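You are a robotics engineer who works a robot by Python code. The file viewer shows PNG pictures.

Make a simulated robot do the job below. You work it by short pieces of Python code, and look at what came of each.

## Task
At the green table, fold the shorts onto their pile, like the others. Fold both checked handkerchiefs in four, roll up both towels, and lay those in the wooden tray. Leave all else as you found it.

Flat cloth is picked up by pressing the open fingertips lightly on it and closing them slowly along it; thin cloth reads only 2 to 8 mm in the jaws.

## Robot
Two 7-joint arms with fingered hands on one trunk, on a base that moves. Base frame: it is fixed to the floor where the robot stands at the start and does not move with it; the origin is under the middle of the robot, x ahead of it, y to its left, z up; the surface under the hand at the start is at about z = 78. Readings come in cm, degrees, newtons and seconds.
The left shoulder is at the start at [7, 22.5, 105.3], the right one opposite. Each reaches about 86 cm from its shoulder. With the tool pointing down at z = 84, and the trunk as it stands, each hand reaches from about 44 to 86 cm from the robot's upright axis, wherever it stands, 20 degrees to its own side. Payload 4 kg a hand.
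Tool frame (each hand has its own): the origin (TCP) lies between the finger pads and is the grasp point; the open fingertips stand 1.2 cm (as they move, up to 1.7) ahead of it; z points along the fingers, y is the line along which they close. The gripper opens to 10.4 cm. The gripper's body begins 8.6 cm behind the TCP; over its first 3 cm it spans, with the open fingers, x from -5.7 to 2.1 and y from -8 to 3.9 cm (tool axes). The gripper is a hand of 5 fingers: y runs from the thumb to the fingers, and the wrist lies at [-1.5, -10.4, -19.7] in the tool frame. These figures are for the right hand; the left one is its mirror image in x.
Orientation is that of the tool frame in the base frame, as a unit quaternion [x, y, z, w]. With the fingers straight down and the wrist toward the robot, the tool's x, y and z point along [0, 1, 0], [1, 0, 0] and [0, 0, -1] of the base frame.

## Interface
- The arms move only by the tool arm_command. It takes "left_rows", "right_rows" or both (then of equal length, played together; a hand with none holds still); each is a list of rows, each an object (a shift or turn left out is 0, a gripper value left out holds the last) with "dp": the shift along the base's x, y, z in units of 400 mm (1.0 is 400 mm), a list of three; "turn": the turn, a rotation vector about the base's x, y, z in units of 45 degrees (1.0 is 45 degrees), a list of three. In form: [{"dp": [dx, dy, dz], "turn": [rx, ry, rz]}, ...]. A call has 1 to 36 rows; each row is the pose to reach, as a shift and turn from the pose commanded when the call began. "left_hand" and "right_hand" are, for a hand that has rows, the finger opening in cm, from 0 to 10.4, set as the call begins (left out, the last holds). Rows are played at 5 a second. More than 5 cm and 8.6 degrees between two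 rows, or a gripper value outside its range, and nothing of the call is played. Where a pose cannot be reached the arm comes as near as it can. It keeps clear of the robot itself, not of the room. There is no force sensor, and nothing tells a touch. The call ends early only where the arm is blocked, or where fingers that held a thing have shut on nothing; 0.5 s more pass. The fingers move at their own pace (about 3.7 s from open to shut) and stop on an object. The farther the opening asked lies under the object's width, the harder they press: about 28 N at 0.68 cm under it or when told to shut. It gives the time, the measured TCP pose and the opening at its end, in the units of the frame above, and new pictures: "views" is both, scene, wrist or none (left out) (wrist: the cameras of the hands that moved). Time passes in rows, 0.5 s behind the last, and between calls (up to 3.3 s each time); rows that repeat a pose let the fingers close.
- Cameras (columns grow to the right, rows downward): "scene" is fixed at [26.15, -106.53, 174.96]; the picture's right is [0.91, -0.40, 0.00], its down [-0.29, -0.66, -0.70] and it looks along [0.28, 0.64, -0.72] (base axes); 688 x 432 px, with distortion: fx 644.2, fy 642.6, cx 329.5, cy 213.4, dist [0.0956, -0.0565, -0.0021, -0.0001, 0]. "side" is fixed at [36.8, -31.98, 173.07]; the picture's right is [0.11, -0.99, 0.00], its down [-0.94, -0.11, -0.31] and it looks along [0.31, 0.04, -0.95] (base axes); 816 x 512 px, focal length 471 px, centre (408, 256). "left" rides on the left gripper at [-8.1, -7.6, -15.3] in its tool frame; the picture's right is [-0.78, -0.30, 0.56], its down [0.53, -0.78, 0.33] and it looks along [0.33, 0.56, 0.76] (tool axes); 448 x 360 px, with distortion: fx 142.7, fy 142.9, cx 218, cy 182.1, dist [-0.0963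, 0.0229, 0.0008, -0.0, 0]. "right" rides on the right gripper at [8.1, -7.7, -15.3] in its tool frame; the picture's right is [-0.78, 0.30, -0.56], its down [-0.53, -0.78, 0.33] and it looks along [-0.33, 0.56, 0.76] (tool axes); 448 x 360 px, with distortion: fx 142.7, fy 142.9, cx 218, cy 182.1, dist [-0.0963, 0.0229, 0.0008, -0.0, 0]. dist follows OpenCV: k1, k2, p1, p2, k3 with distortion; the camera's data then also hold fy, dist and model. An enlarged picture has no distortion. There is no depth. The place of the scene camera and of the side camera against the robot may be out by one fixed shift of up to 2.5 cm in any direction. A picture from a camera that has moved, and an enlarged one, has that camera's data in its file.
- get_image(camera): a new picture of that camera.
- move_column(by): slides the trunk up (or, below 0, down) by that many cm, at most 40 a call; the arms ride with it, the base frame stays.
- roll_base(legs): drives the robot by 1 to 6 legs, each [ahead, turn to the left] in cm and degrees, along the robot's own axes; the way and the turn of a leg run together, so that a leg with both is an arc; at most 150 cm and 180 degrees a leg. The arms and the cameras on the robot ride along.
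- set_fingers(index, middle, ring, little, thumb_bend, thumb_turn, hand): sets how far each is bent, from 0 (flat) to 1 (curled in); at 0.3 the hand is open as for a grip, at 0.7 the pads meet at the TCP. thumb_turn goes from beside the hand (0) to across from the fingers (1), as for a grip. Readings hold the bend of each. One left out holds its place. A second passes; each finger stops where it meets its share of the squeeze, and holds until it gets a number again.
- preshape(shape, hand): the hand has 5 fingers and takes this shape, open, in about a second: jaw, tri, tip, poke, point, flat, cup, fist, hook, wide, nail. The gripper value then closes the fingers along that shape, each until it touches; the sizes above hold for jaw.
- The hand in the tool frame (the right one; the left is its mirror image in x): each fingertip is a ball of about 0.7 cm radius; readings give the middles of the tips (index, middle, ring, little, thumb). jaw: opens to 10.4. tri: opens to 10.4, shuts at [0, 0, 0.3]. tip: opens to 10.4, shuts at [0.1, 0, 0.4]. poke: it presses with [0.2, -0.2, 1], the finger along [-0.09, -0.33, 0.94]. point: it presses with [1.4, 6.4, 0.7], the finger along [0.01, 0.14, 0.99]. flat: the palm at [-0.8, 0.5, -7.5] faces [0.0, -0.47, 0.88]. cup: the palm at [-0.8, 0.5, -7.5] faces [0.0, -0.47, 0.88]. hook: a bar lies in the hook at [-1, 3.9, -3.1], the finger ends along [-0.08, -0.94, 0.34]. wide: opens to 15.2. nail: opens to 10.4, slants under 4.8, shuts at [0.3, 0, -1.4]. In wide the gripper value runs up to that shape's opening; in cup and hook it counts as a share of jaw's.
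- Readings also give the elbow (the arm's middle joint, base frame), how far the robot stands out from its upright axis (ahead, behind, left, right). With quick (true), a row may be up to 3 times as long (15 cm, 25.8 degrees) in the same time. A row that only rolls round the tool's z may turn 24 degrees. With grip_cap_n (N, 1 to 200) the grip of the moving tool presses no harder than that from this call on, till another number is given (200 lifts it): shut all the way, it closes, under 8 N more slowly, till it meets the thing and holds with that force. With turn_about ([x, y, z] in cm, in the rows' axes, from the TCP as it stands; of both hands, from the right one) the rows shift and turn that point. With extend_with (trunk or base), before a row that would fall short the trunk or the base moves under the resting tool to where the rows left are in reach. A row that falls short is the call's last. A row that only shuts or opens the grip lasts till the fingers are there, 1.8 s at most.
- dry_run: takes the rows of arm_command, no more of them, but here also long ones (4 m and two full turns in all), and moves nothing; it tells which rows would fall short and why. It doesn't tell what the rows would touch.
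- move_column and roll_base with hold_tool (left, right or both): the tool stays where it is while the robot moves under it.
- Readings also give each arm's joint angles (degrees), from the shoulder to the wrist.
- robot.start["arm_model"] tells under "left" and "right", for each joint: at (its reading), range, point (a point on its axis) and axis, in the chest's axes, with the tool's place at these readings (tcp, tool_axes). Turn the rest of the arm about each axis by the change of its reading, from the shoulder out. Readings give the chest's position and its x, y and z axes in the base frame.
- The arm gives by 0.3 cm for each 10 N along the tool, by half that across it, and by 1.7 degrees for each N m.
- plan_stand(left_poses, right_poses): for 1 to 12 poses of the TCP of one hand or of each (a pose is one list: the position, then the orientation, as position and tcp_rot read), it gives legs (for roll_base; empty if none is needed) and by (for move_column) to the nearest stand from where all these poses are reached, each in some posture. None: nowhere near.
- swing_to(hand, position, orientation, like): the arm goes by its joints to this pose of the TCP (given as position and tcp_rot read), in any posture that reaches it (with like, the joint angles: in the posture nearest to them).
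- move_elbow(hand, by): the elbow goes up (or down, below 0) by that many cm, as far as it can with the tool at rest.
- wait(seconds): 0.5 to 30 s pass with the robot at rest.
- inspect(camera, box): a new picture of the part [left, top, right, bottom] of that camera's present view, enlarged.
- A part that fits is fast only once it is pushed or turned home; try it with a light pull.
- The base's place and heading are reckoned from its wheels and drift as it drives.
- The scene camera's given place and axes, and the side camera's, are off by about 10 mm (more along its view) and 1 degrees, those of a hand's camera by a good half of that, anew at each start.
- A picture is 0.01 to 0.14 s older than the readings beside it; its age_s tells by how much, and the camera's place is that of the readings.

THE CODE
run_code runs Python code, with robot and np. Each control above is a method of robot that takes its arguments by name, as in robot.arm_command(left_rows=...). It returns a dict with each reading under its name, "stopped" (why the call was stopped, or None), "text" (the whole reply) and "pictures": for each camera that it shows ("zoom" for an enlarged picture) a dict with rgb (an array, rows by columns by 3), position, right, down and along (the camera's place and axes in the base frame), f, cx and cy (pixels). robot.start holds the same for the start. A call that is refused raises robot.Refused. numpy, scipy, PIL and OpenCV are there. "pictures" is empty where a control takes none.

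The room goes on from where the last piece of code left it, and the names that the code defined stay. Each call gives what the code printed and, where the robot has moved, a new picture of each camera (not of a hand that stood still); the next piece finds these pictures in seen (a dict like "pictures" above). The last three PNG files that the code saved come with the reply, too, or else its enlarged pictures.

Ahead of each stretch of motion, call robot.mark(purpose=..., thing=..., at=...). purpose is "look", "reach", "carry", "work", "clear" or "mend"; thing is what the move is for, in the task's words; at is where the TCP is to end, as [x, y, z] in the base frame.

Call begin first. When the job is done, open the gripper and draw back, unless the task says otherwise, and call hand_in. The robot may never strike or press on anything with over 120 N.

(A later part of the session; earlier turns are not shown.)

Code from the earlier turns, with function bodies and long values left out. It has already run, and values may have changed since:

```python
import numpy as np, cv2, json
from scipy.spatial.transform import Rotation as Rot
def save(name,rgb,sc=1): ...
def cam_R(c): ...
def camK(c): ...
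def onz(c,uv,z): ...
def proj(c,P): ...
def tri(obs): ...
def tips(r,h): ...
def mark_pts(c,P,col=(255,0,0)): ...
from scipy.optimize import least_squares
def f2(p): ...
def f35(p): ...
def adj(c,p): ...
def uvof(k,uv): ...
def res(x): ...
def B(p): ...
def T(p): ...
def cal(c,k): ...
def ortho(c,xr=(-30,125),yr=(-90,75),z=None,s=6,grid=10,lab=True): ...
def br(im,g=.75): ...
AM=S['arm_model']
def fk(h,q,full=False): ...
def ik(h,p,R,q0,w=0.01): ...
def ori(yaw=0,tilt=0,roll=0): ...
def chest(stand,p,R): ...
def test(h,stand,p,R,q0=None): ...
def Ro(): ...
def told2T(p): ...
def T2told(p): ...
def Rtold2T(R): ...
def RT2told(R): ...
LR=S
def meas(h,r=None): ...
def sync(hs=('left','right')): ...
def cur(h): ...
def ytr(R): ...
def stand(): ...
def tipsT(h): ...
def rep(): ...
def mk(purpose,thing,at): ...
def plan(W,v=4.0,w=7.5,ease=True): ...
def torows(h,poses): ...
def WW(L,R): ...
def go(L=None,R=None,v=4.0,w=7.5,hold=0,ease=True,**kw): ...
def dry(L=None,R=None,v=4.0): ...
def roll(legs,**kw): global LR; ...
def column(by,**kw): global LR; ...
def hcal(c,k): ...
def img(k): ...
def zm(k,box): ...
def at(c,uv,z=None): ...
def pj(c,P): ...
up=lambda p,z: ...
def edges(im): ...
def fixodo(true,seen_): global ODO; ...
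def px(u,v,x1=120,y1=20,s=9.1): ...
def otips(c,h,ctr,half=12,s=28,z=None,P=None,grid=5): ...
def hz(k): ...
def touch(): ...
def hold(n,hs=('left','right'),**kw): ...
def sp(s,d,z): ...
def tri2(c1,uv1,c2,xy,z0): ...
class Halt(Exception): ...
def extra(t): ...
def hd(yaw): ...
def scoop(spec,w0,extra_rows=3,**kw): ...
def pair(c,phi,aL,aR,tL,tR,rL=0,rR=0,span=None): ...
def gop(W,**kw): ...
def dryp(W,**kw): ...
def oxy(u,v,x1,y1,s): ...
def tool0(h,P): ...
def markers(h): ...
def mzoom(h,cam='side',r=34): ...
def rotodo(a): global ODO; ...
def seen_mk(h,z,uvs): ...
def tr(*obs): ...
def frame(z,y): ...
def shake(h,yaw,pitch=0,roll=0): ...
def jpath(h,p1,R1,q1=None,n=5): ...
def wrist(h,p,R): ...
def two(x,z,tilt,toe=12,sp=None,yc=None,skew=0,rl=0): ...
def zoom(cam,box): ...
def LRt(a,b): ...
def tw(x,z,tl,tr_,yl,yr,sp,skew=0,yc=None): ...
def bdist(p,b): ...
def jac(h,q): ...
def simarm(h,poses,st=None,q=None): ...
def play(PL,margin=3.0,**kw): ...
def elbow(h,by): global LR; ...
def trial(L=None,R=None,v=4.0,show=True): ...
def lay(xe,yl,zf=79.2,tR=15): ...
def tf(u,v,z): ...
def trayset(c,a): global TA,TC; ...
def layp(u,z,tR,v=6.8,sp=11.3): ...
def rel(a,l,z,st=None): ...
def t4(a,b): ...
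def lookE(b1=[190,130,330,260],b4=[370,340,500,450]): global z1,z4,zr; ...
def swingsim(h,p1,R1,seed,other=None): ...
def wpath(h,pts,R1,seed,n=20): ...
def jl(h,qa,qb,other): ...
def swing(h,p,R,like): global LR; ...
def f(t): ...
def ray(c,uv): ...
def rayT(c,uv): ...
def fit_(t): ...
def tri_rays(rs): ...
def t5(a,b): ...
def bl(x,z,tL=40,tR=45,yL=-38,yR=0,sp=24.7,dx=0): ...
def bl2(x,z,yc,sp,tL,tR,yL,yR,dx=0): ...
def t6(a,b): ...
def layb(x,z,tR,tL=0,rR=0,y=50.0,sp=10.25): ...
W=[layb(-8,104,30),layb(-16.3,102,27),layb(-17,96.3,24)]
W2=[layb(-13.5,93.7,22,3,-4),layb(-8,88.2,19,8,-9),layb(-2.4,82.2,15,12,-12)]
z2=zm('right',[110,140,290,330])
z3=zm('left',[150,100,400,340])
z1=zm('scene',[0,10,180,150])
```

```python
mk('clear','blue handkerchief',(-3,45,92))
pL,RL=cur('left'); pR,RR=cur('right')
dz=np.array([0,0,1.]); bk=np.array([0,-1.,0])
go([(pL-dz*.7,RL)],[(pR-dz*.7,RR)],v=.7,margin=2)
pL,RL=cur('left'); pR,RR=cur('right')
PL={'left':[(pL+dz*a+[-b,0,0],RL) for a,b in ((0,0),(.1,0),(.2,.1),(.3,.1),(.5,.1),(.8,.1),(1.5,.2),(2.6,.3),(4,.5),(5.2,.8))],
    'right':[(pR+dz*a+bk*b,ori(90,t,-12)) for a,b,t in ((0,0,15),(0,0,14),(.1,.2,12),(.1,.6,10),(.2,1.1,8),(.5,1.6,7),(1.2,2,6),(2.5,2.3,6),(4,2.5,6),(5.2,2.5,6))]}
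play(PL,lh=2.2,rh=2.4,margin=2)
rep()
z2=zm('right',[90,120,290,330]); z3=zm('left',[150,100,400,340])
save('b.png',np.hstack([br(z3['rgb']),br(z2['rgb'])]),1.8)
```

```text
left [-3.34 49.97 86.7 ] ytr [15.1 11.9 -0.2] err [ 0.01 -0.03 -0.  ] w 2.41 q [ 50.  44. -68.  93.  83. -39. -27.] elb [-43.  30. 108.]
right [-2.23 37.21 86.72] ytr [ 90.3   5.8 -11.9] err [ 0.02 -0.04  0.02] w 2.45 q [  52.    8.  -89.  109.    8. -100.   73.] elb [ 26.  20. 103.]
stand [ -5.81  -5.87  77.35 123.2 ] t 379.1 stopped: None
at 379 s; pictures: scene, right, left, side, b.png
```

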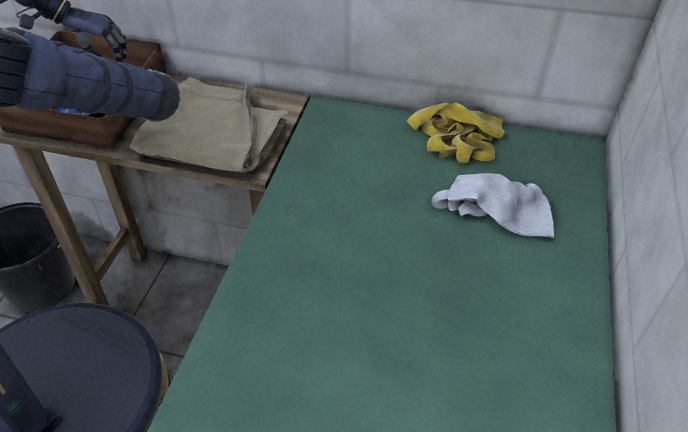

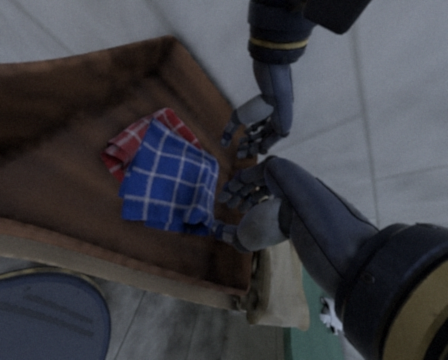

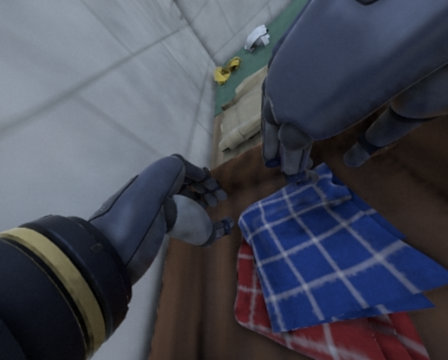

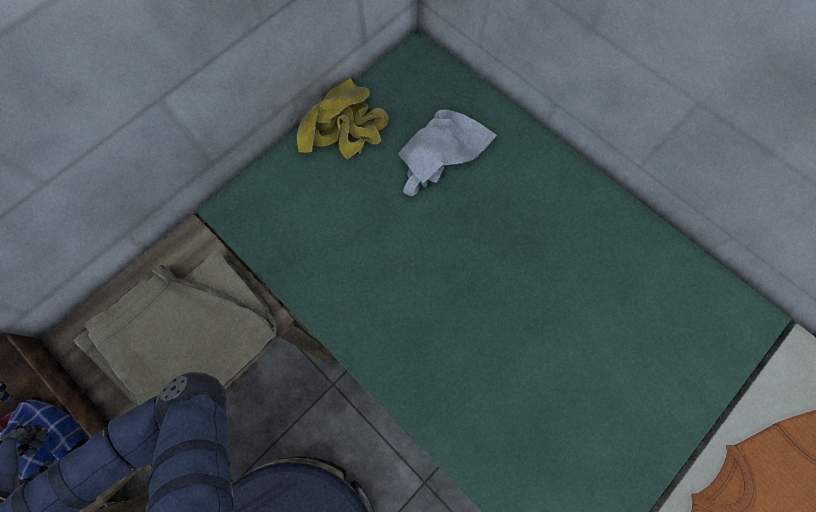

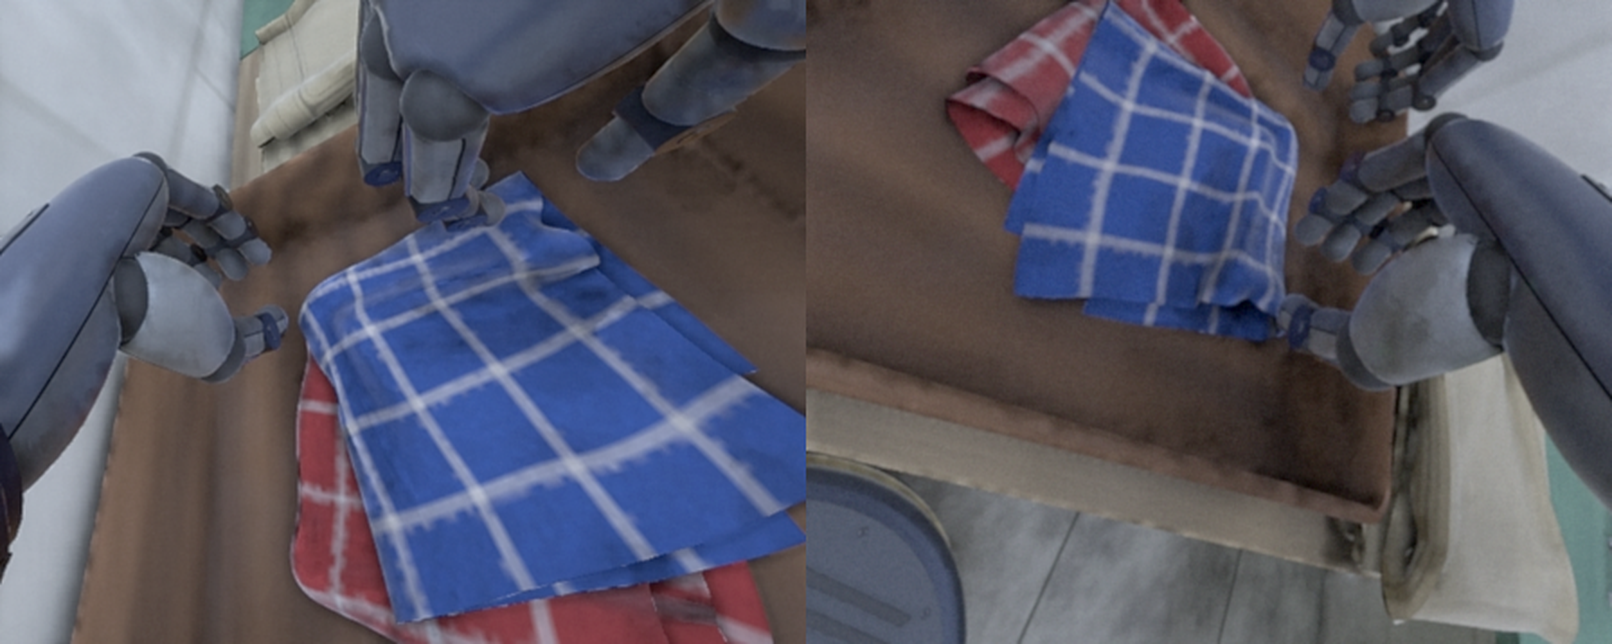

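```python
H=stand()[2]
Ls=[((-5,49.5,92),ori(18,10)),((-11,47.5,97),ori(H-42,10))]
Rs=[((-1,37,92.5),ori(92,14,-6)),((12,37.5,98),ori(H+20,36))]
if trial(Ls,Rs): go(Ls,Rs,lh=3.0,rh=3.2)
rep()
cl=img('left'); cr=img('right')
save('a.png',np.hstack([ortho(cl,(-25,10),(27,62),z=80.6,s=22,grid=5),ortho(cr,(-25,10),(27,62),z=80.6,s=22,grid=5)]))
z2=zm('right',[0,120,200,300]); z3=zm('left',[210,130,400,320])
save('b.png',np.hstack([br(z3['rgb']),br(z2['rgb'])]),1.8)
```

```text
7 rows: every row is in reach
    left [ 54.  61. -63. 119.  62. -47.  15.] [-50.  26. 114.] (np.float64(8.0), 'wrist/wallL', 0)
    right [ 54.  51. -90. 138. -19. -68.  85.] [ 45.   8. 110.] (np.float64(11.7), 'cam/tray', 0)
left [-10.96  47.48  97.07] ytr [35.3 10.3 -0.1] err [ 0.04 -0.02  0.07] w 3.1 q [ 53.  62. -62. 119.  62. -47.  15.] elb [-50.  26. 113.]
right [12.01 37.5  98.07] ytr [97.5 36.1  0. ] err [ 0.01 -0.    0.07] w 3.17 q [ 54.  51. -90. 138. -19. -68.  85.] elb [ 46.   8. 110.]
stand [ -5.82  -5.86  77.35 123.14] t 380.9 stopped: None
at 381 s; pictures: scene, right, left, side, a.png, b.png
```

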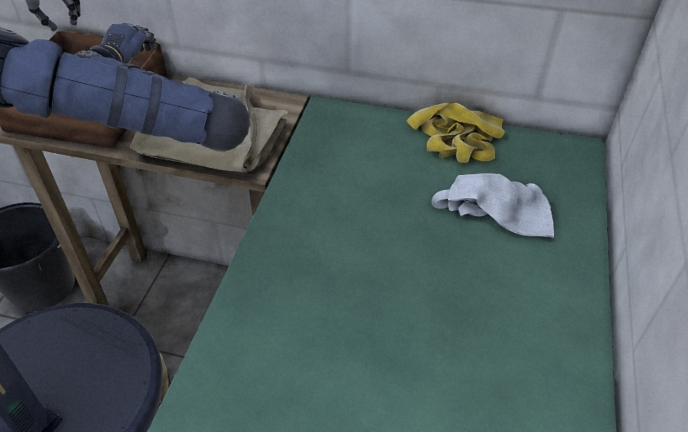

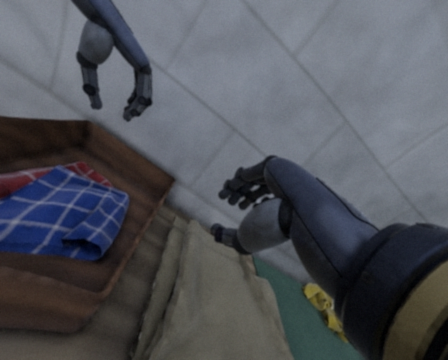

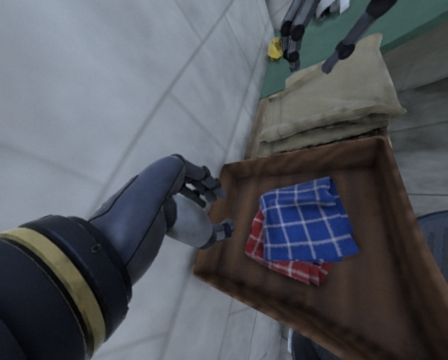

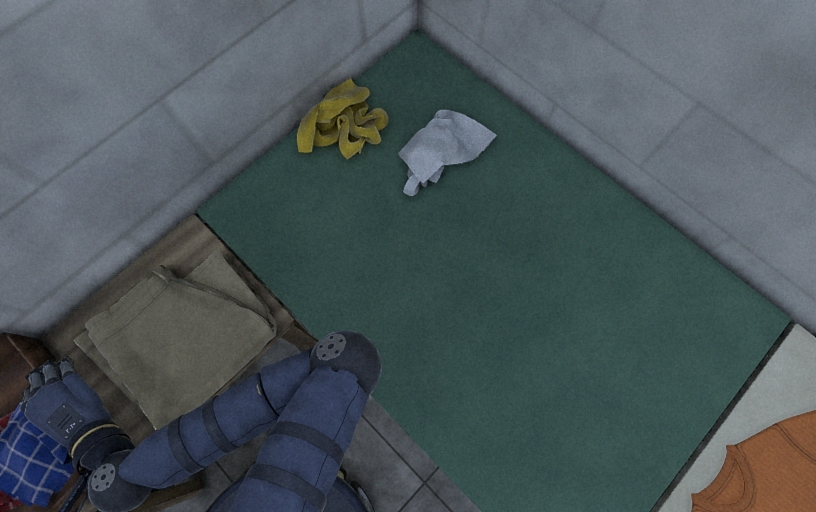

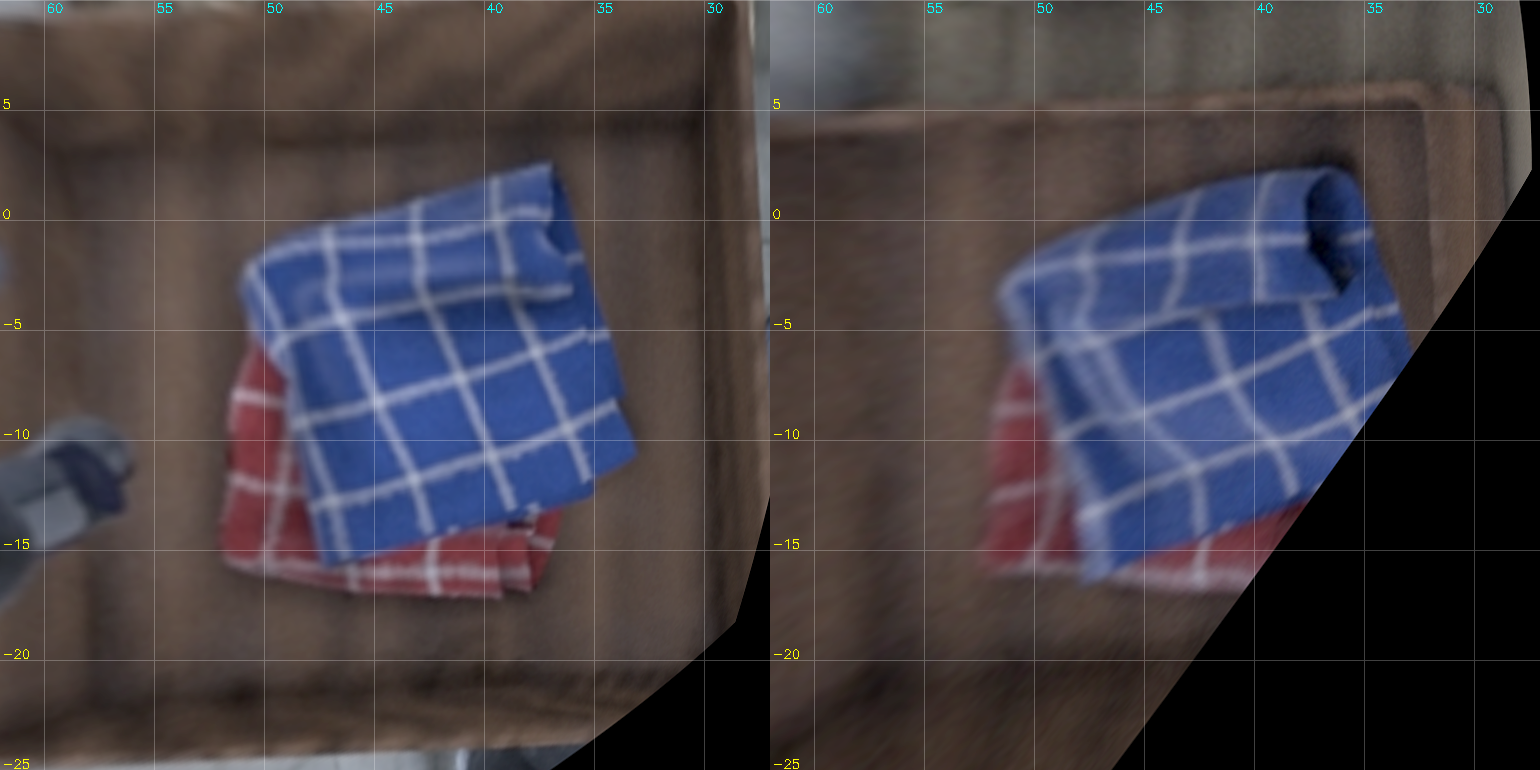

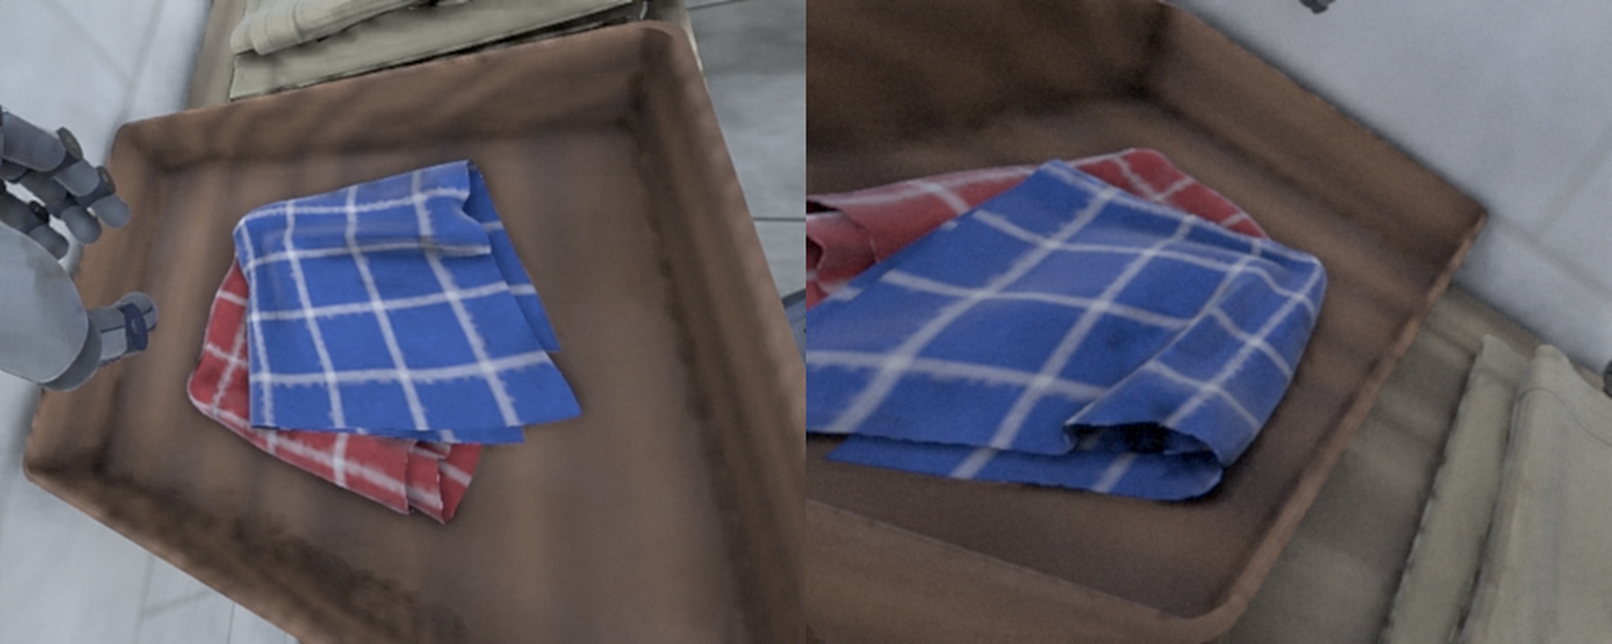

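```python
zaW=zm('scene',[420,155,570,250]); zsW=zm('side',[380,95,520,205])
save('a.png',br(zaW['rgb']),1.8); save('b.png',br(zsW['rgb']),1.5)
save('c.png',np.hstack([ortho(zsW,(76,110),(18,46),z=80,s=24,grid=5),ortho(zaW,(76,110),(18,46),z=80,s=24,grid=5)]))
```

```text
at 381 s; pictures: a.png, b.png, c.png
```

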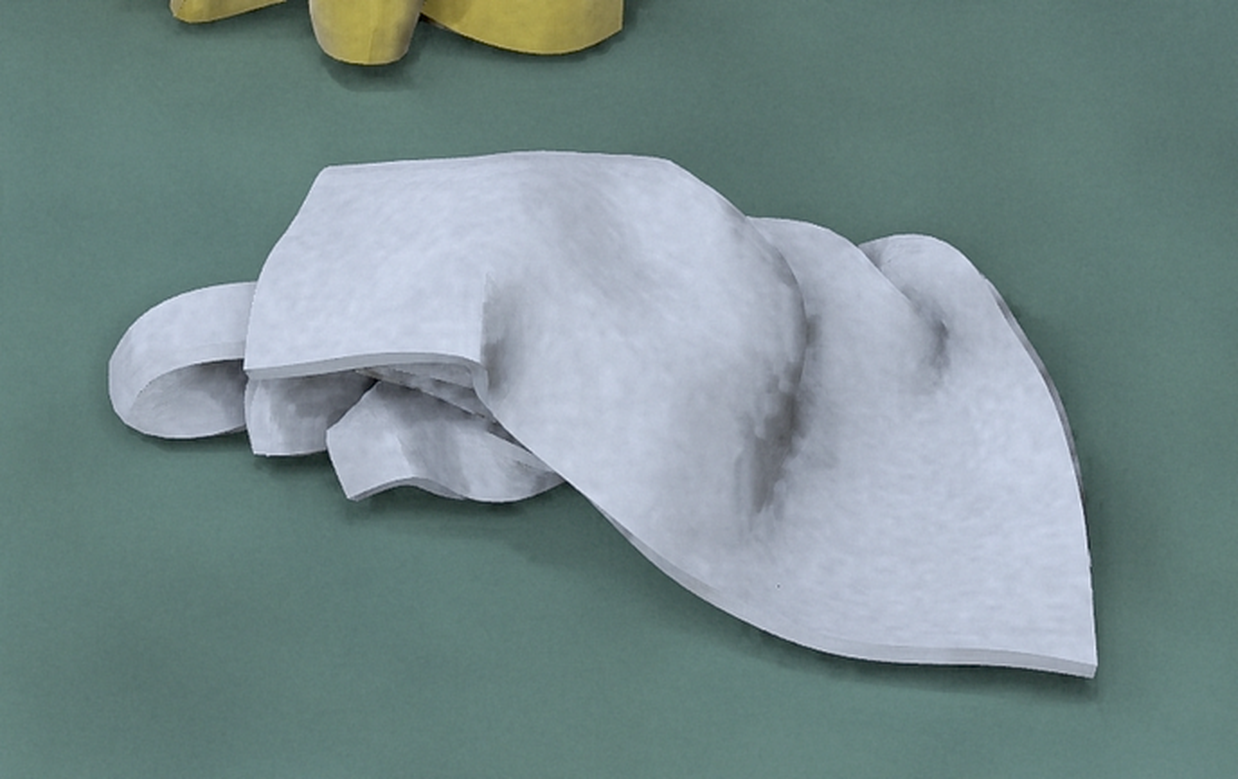

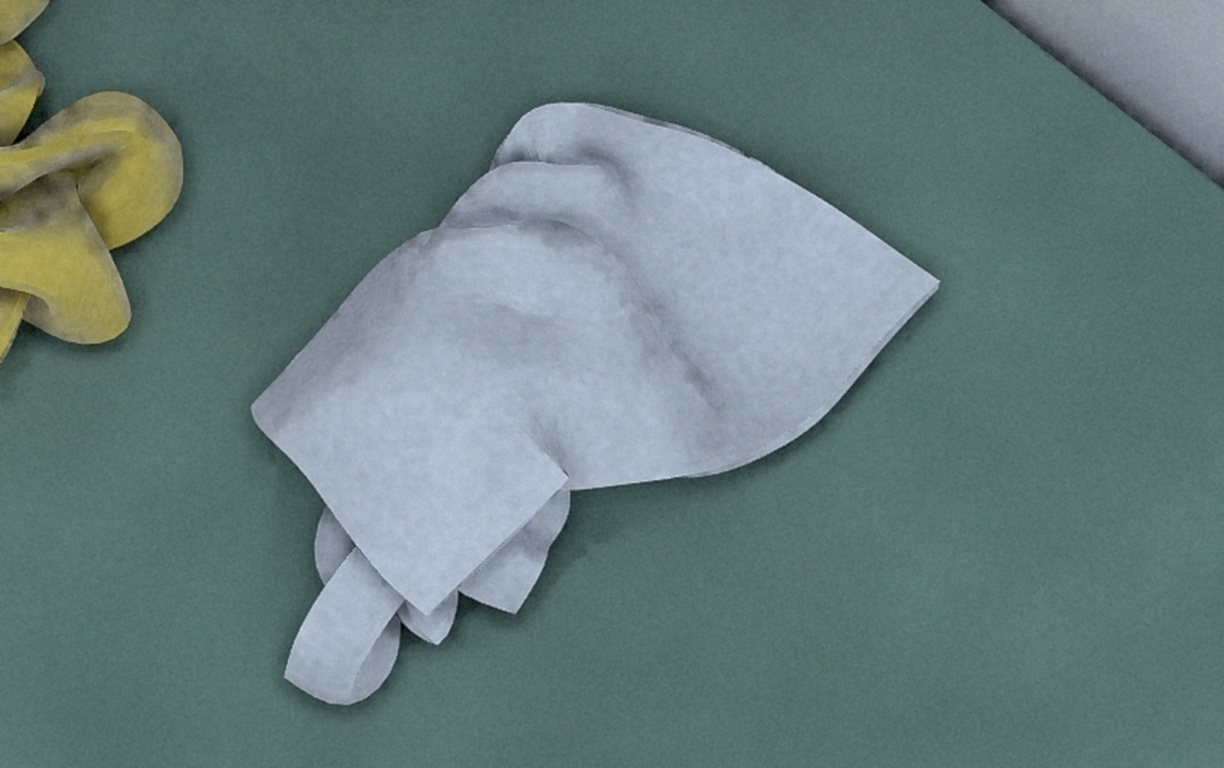

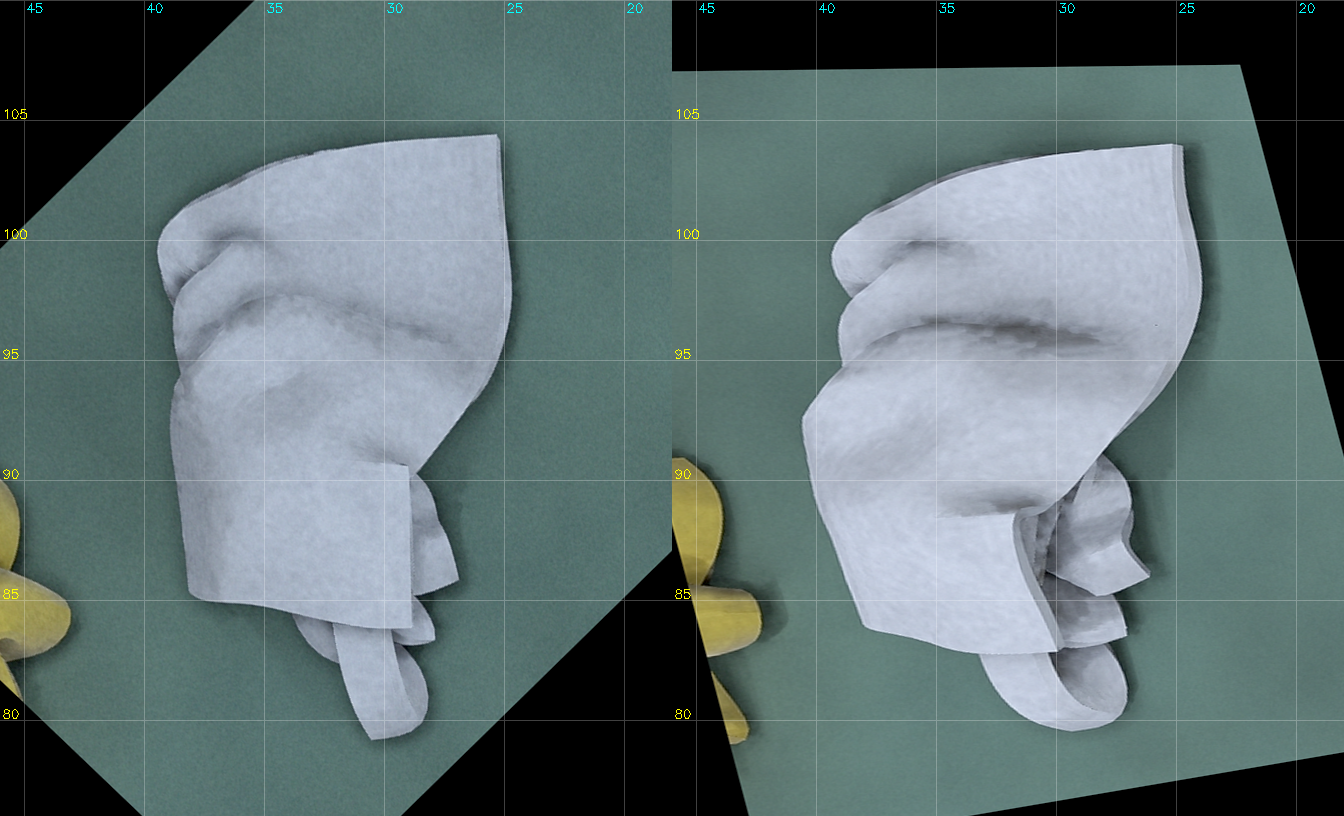

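```python
zaY=zm('scene',[395,88,520,170]); zsY=zm('side',[275,68,410,170])
save('a.png',br(zaY['rgb']),1.8); save('b.png',br(zsY['rgb']),1.5)
save('c.png',np.hstack([ortho(zsY,(66,98),(36,64),z=80.5,s=24,grid=5),ortho(zaY,(66,98),(36,64),z=80.5,s=24,grid=5)]))
```

```text
at 381 s; pictures: a.png, b.png, c.png
```

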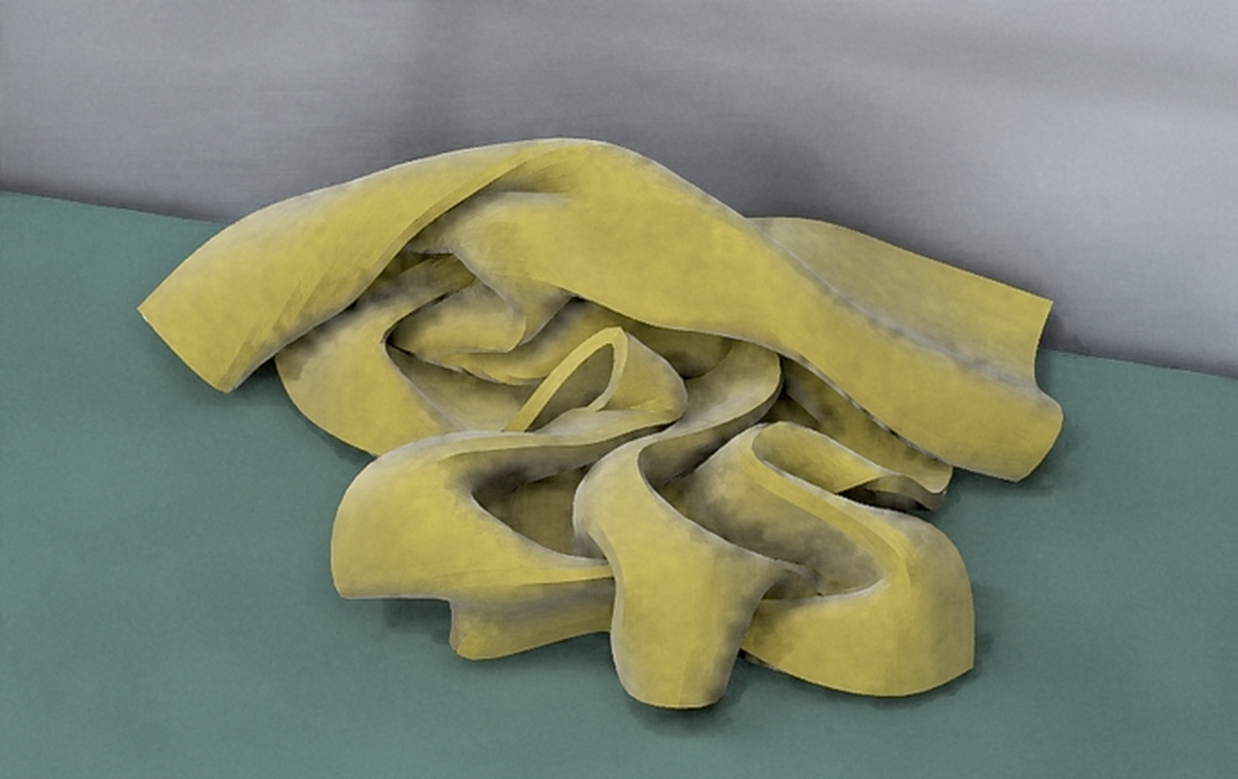

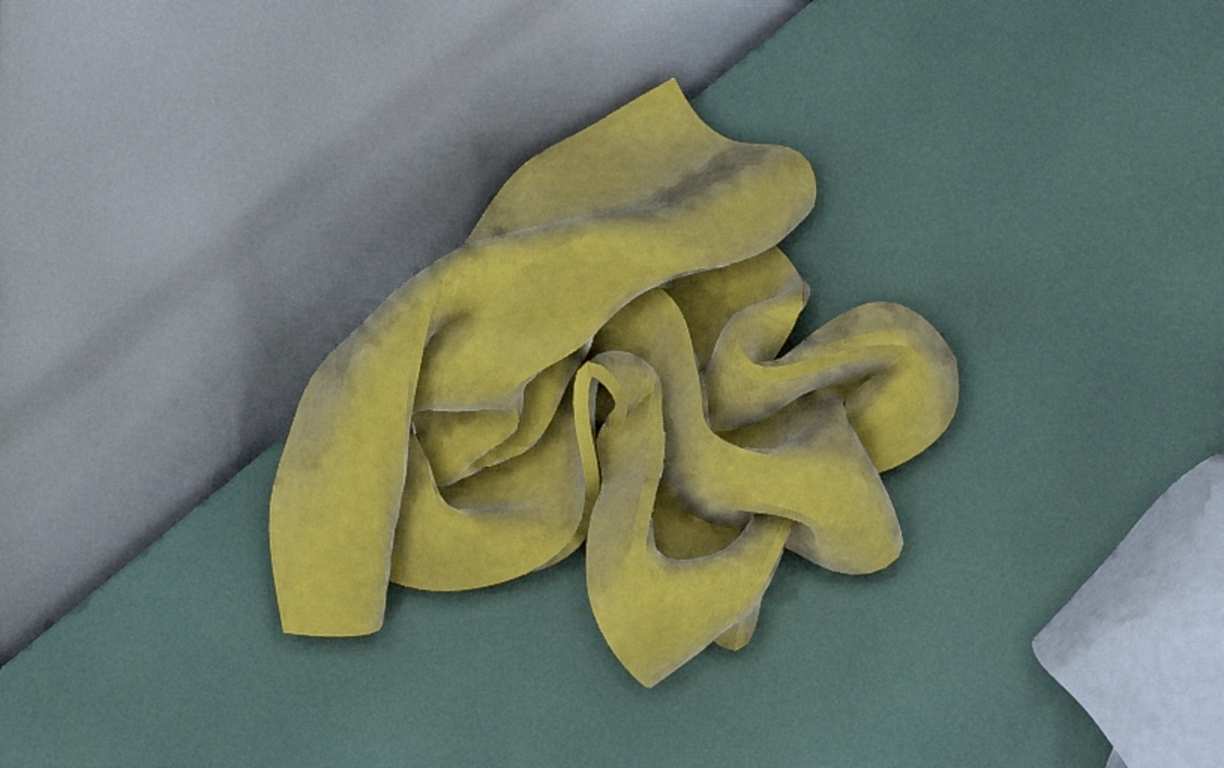

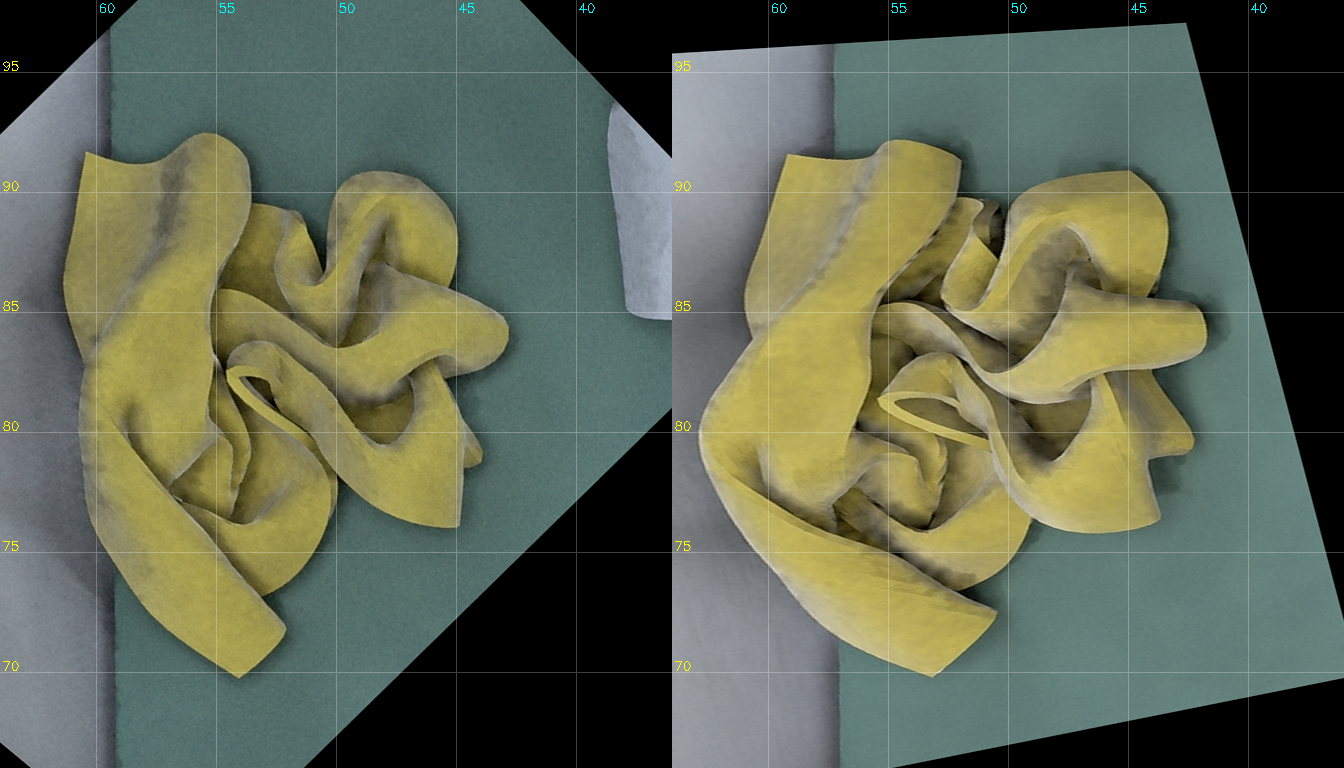

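```python
def tW(a,b): return tr((zaW,(a[0]/1.8,a[1]/1.8)),(zsW,(b[0]/1.5,b[1]/1.5)))
print('P');Pw=tW((246,370),(427,613))
print('kink');tW((482,362),(567,479))
print('far fold');tW((327,168),(253,405))
print('Q');Qw=tW((1096,665),(938,282))
print('low corner');tW((350,495),(515,612))
print('low2');tW((254,452),(438,643))
def tY(a,b): return tr((zaY,(a[0]/1.8,a[1]/1.8)),(zsY,(b[0]/1.5,b[1]/1.5)))
print('Y1');tY((139,309),(283,632)); tY((226,392),(380,631))
print('Y2');tY((1052,300),(674,78))
print(AM['left']['tcp'],[np.round(p,1) for p in fk('left',np.zeros(7),True)[2]])
```

```text
P
[83.08 28.16 81.84] [0.12 0.12]
kink
[88.54 27.54 84.06] [0.05 0.05]
far fold
[84.39 37.16 81.23] [0.55 0.55]
Q
[104.1   25.19  80.14] [0.15 0.15]
low corner
[86.14 27.11 79.21] [0.1 0.1]
low2
[83.64 28.12 79.11] [0.13 0.13]
Y1
[69.85 54.51 79.57] [0.17 0.17]
[72.3  53.22 78.39] [0.09 0.09]
Y2
[91.85 60.75 79.62] [0.28 0.28]
[60.98, 2.92, -3.08] [array([ 7. , 15.5,  0. ]), array([ 7. , 22.5,  0. ]), array([ 7. , 22.5, -9.9]), array([  9. ,  22.5, -33. ]), array([  7. ,  22.5, -42.9]), array([  7. ,  22.5, -64. ]), array([  7. ,  22.5, -69.5])]
at 381 s; pictures: none, as the robot has not moved
```

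```python
mk('reach','white towel',(85,29,82))
roll([[0,-79],[20,0],[12.5,30]])
rep()
zl=mzoom('left'); zr=mzoom('right')
save('a.png',np.hstack([br(zl['rgb']),br(zr['rgb'])]))
z1=zm('scene',[0,0,300,432]); save('b.png',br(z1['rgb']),1.5)
```

```text
left [64.55 32.77 97.03] ytr [-15.3  10.2   0.1] err [0. 0. 0.] w 3.1 q [ 53.  61. -62. 119.  61. -47.  16.] elb [ 23.  50. 113.]
right [71.33  8.54 97.99] ytr [46.3 35.9 -0. ] err [0. 0. 0.] w 3.17 q [ 54.  51. -90. 138. -18. -68.  85.] elb [ 70. -36. 110.]
stand [ 26.41  -4.93  26.35 123.14] t 387.5 stopped: None
left told [[439. 303.]
 [385. 220.]]
right told [[350. 261.]
 [471. 262.]]
at 387 s; pictures: scene, right, left, side, a.png, b.png
```

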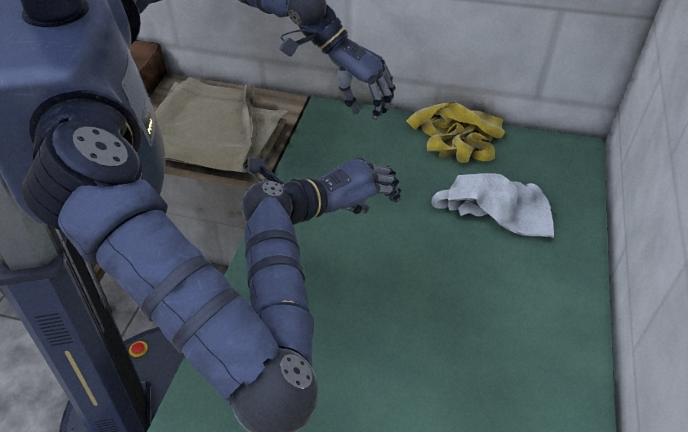

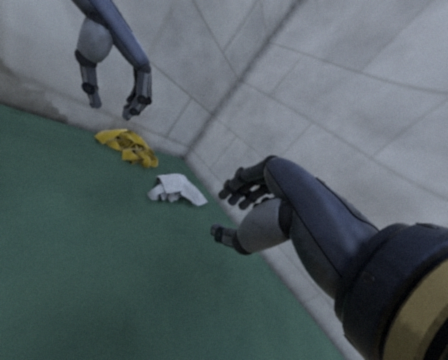

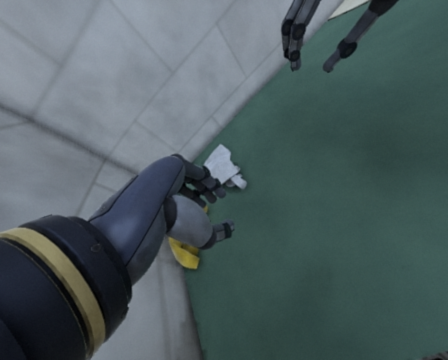

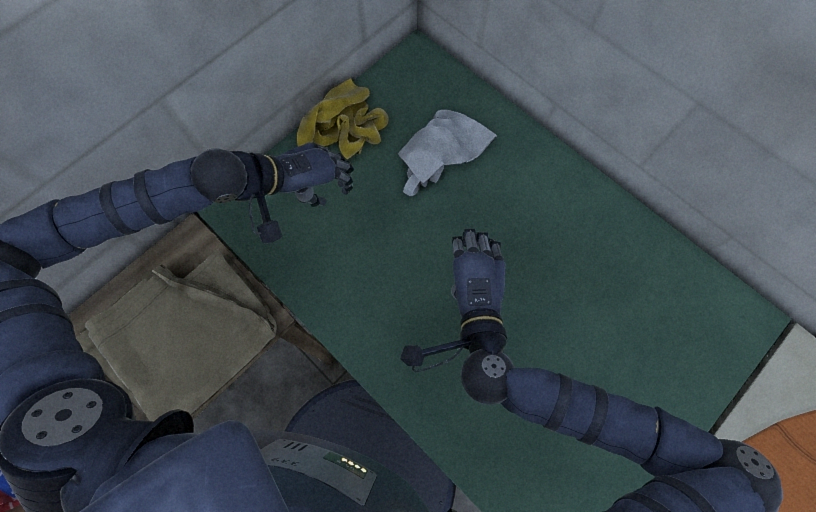

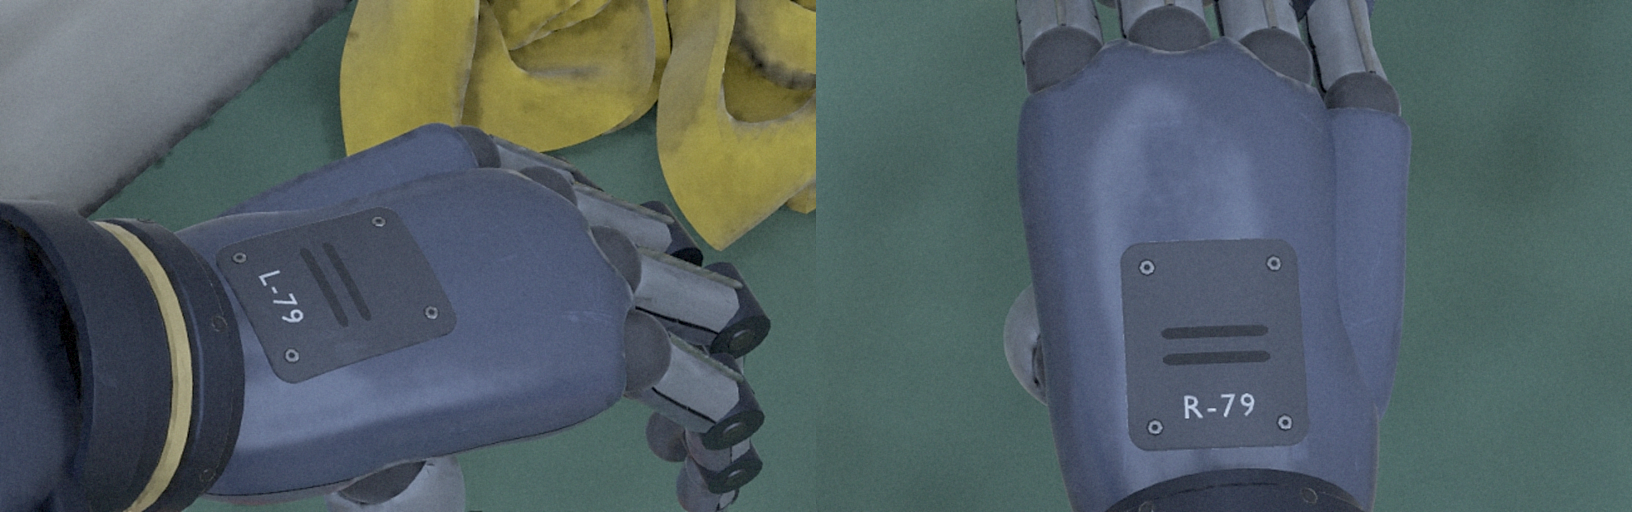

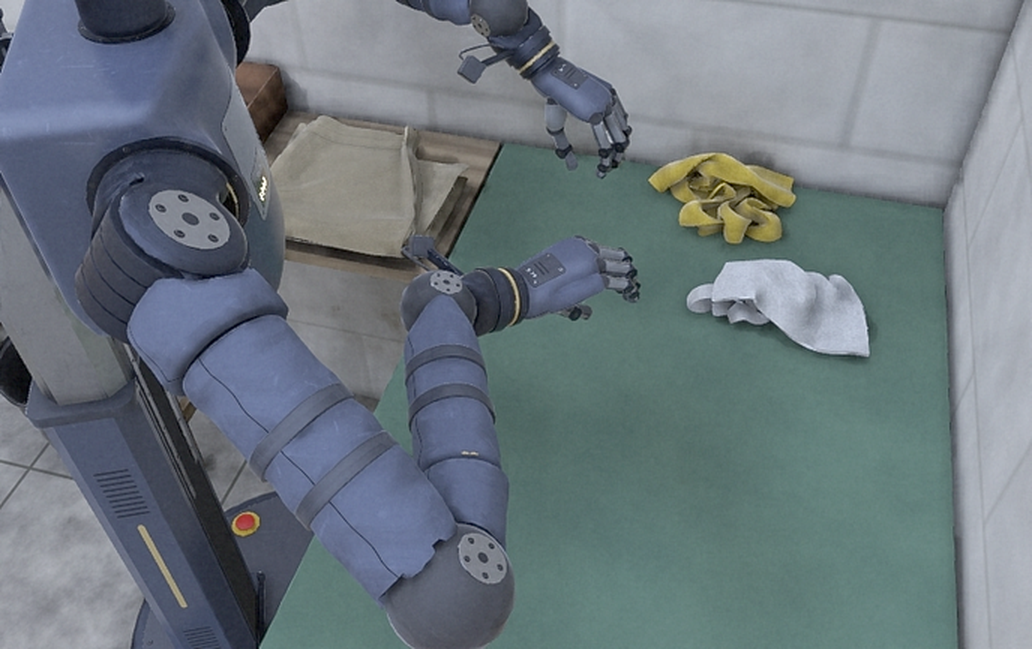

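```python
a1,b1=seen_mk('left',zl,[(432,312.5),(379,221)]); a2,b2=seen_mk('right',zr,[(1147-816,267),(1273.5-816,263.5)])
fixodo(np.vstack([a1,a2]),np.vstack([b1,b2])); print(stand())
for zt in (123,115,110,106):
    s=stand(); s[3]=zt
    for h,p,R in (('left',(84.7,29.3,82.3),ori(60,45)),('right',(102.3,26.7,80.8),ori(68,50)),('right',(102.3,26.7,80.8),ori(55,50))):
        q,e,el,wr=test(h,s,np.array(p),R,np.array(LR[h+'_joint angles'])); print(zt,h,q.round(),e,el.round(),wr.round())
```

```text
ODO [-0.37  0.62  0.55] res [ 0.05  0.15 -0.09  0.02  0.09 -0.09 -0.06 -0.07]
[ 26.15  -4.77  26.25 123.14]
123 left [ 53.  -7. -95.  43. -19. -88. 116.] 0.12 [ 48.  25. 103.] [73. 12. 89.]
123 right [  61.    8. -102.   30.  -88.  -24.  170.] 6.91 [ 69. -11. 107.] [87.  8. 90.]
123 right [ 59.   3. -99.  23. -86. -25. 170.] 4.39 [ 68.  -9. 106.] [86.  9. 89.]
115 left [ 56.  -0. -87.  62. -22. -96. 104.] 0.08 [48. 29. 97.] [73. 12. 89.]
115 right [ 62.   2. -65.  10.   0.  35.  53.] 2.08 [ 69.  -8. 100.] [93.  6. 87.]
115 right [ 65.  10. -98.  35. -85. -23. 170.] 1.94 [ 71. -12. 101.] [89.  9. 87.]
110 left [  59.    2.  -83.   69.  -21. -100.   98.] 0.07 [48. 30. 93.] [73. 12. 89.]
110 right [ 65.   6. -67.  16.  -3.  34.  61.] 0.64 [ 70. -10.  97.] [95.  6. 86.]
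110 right [ 55.   9. -48.  37. -15.  11.  56.] 0.17 [ 69. -13.  92.] [91.  8. 86.]
106 left [  62.    3.  -81.   74.  -20. -102.   93.] 0.07 [49. 31. 91.] [73. 12. 89.]
106 right [ 66.  11. -68.  28.  -7.  27.  68.] 0.26 [ 72. -13.  93.] [95.  6. 86.]
106 right [ 57.  13. -54.  46. -21.   5.  70.] 0.14 [ 70. -15.  90.] [91.  8. 86.]
at 387 s; pictures: none, as the robot has not moved
```

```python
column(-12.5); rep()
RLg=ori(52,45); RRg=ori(60,50)
gL=np.array([85.1,29.9,82.5]); gR=np.array([102.2,27.2,80.9])
Ls=[((74,27,86.5),ori(20,28)),(gL-hd(52)*5+[0,0,.3],RLg)]
Rs=[((88,14,85),ori(54,43)),(gR-hd(60)*5+[0,0,.6],RRg)]
trial(Ls+[(gL,RLg)],Rs+[(gR,RRg)])
```

```text
left [64.34 32.94 84.56] ytr [-15.4  10.2   0.1] err [0. 0. 0.] w 3.1 q [ 53.  62. -62. 119.  61. -47.  15.] elb [ 23.  50. 101.]
right [71.13  8.68 85.59] ytr [46.2 35.9 -0. ] err [0. 0. 0.] w 3.17 q [ 54.  51. -90. 138. -18. -68.  85.] elb [ 69. -36.  98.]
stand [ 26.15  -4.71  26.25 110.72] t 389.6 stopped: None
13 rows: every row is in reach
    left [ 47.   5. -67.  75. -38. -87.  86.] [44. 30. 89.] (np.float64(-3.5), 'elbow/pile', 9)
    right [ 56.   1. -24.  25. -52.  26.  69.] [68. -9. 94.] (np.float64(2.4), 'wrist/green', 12)
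at 390 s; pictures: scene, right, left, side
```

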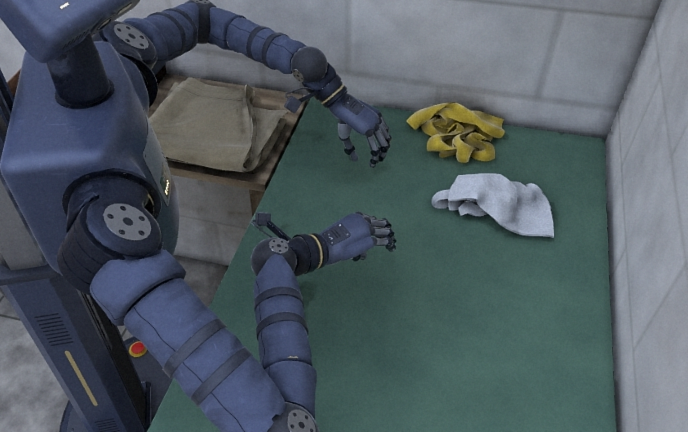

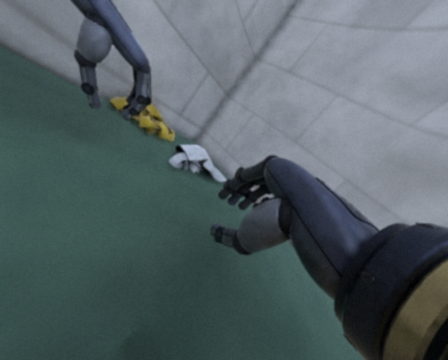

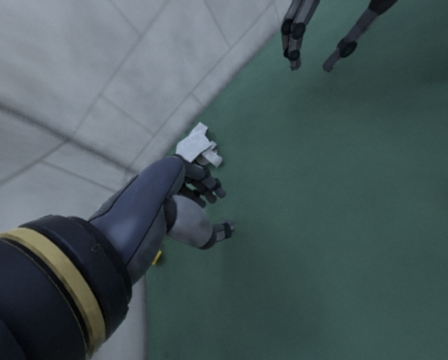

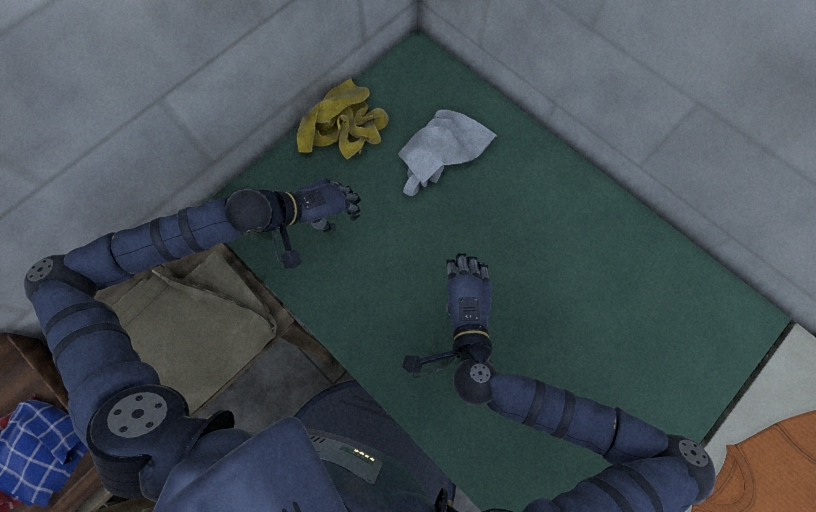

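```python
def elbq(h,dz):
    "posture with the elbow dz higher, the tool at rest"
    s=stand(); q=np.array(LR[h+'_joint angles'],float); pc,Rr=chest(s,*cur(h)); z0=fk(h,q,True)[2][3][2]
    def f_(x):
        a,R,P=fk(h,x,True); return np.r_[a-pc,np.degrees(Rot.from_matrix(Rr@R.T).as_rotvec())*.4,P[3][2]-z0-dz]
    return least_squares(f_,q).x
PL=plan(WW(Ls+[(gL,RLg)],None))
for dz in (0,5,10,15):
    q=elbq('left',dz); print(dz,q.round(),simarm('left',PL['left'],q=q))
```

```text
0 [ 53.  61. -62. 119.  61. -47.  15.] (array([ 47.15,   4.58, -67.16,  75.18, -37.53, -86.55,  86.41]), array([44.3 , 30.24, 88.83]), (np.float64(-3.5), 'elbow/pile', 9))
5 [ 72.  64. -86. 119.  61. -39.  22.] (array([ 56.94,   7.28, -82.  ,  75.18, -24.29, -92.07,  95.61]), array([46.4 , 32.85, 92.97]), (np.float64(1.6), 'elbow/pile', 9))
10 [  93.   63. -110.  119.   59.  -30.   31.] (array([ 65.93,   7.49, -95.37,  75.18, -11.95, -95.02, 104.63]), array([48.36, 33.94, 97.11]), (np.float64(2.5), 'elbow/wallL', 0))
15 [ 110.   58. -132.  119.   53.  -21.   44.] (array([  71.4 ,    6.58, -103.55,   75.18,   -4.14,  -95.84,  110.44]), array([49.56, 34.  , 99.76]), (np.float64(2.9), 'elbow/wallL', 0))
at 390 s; pictures: none, as the robot has not moved
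```

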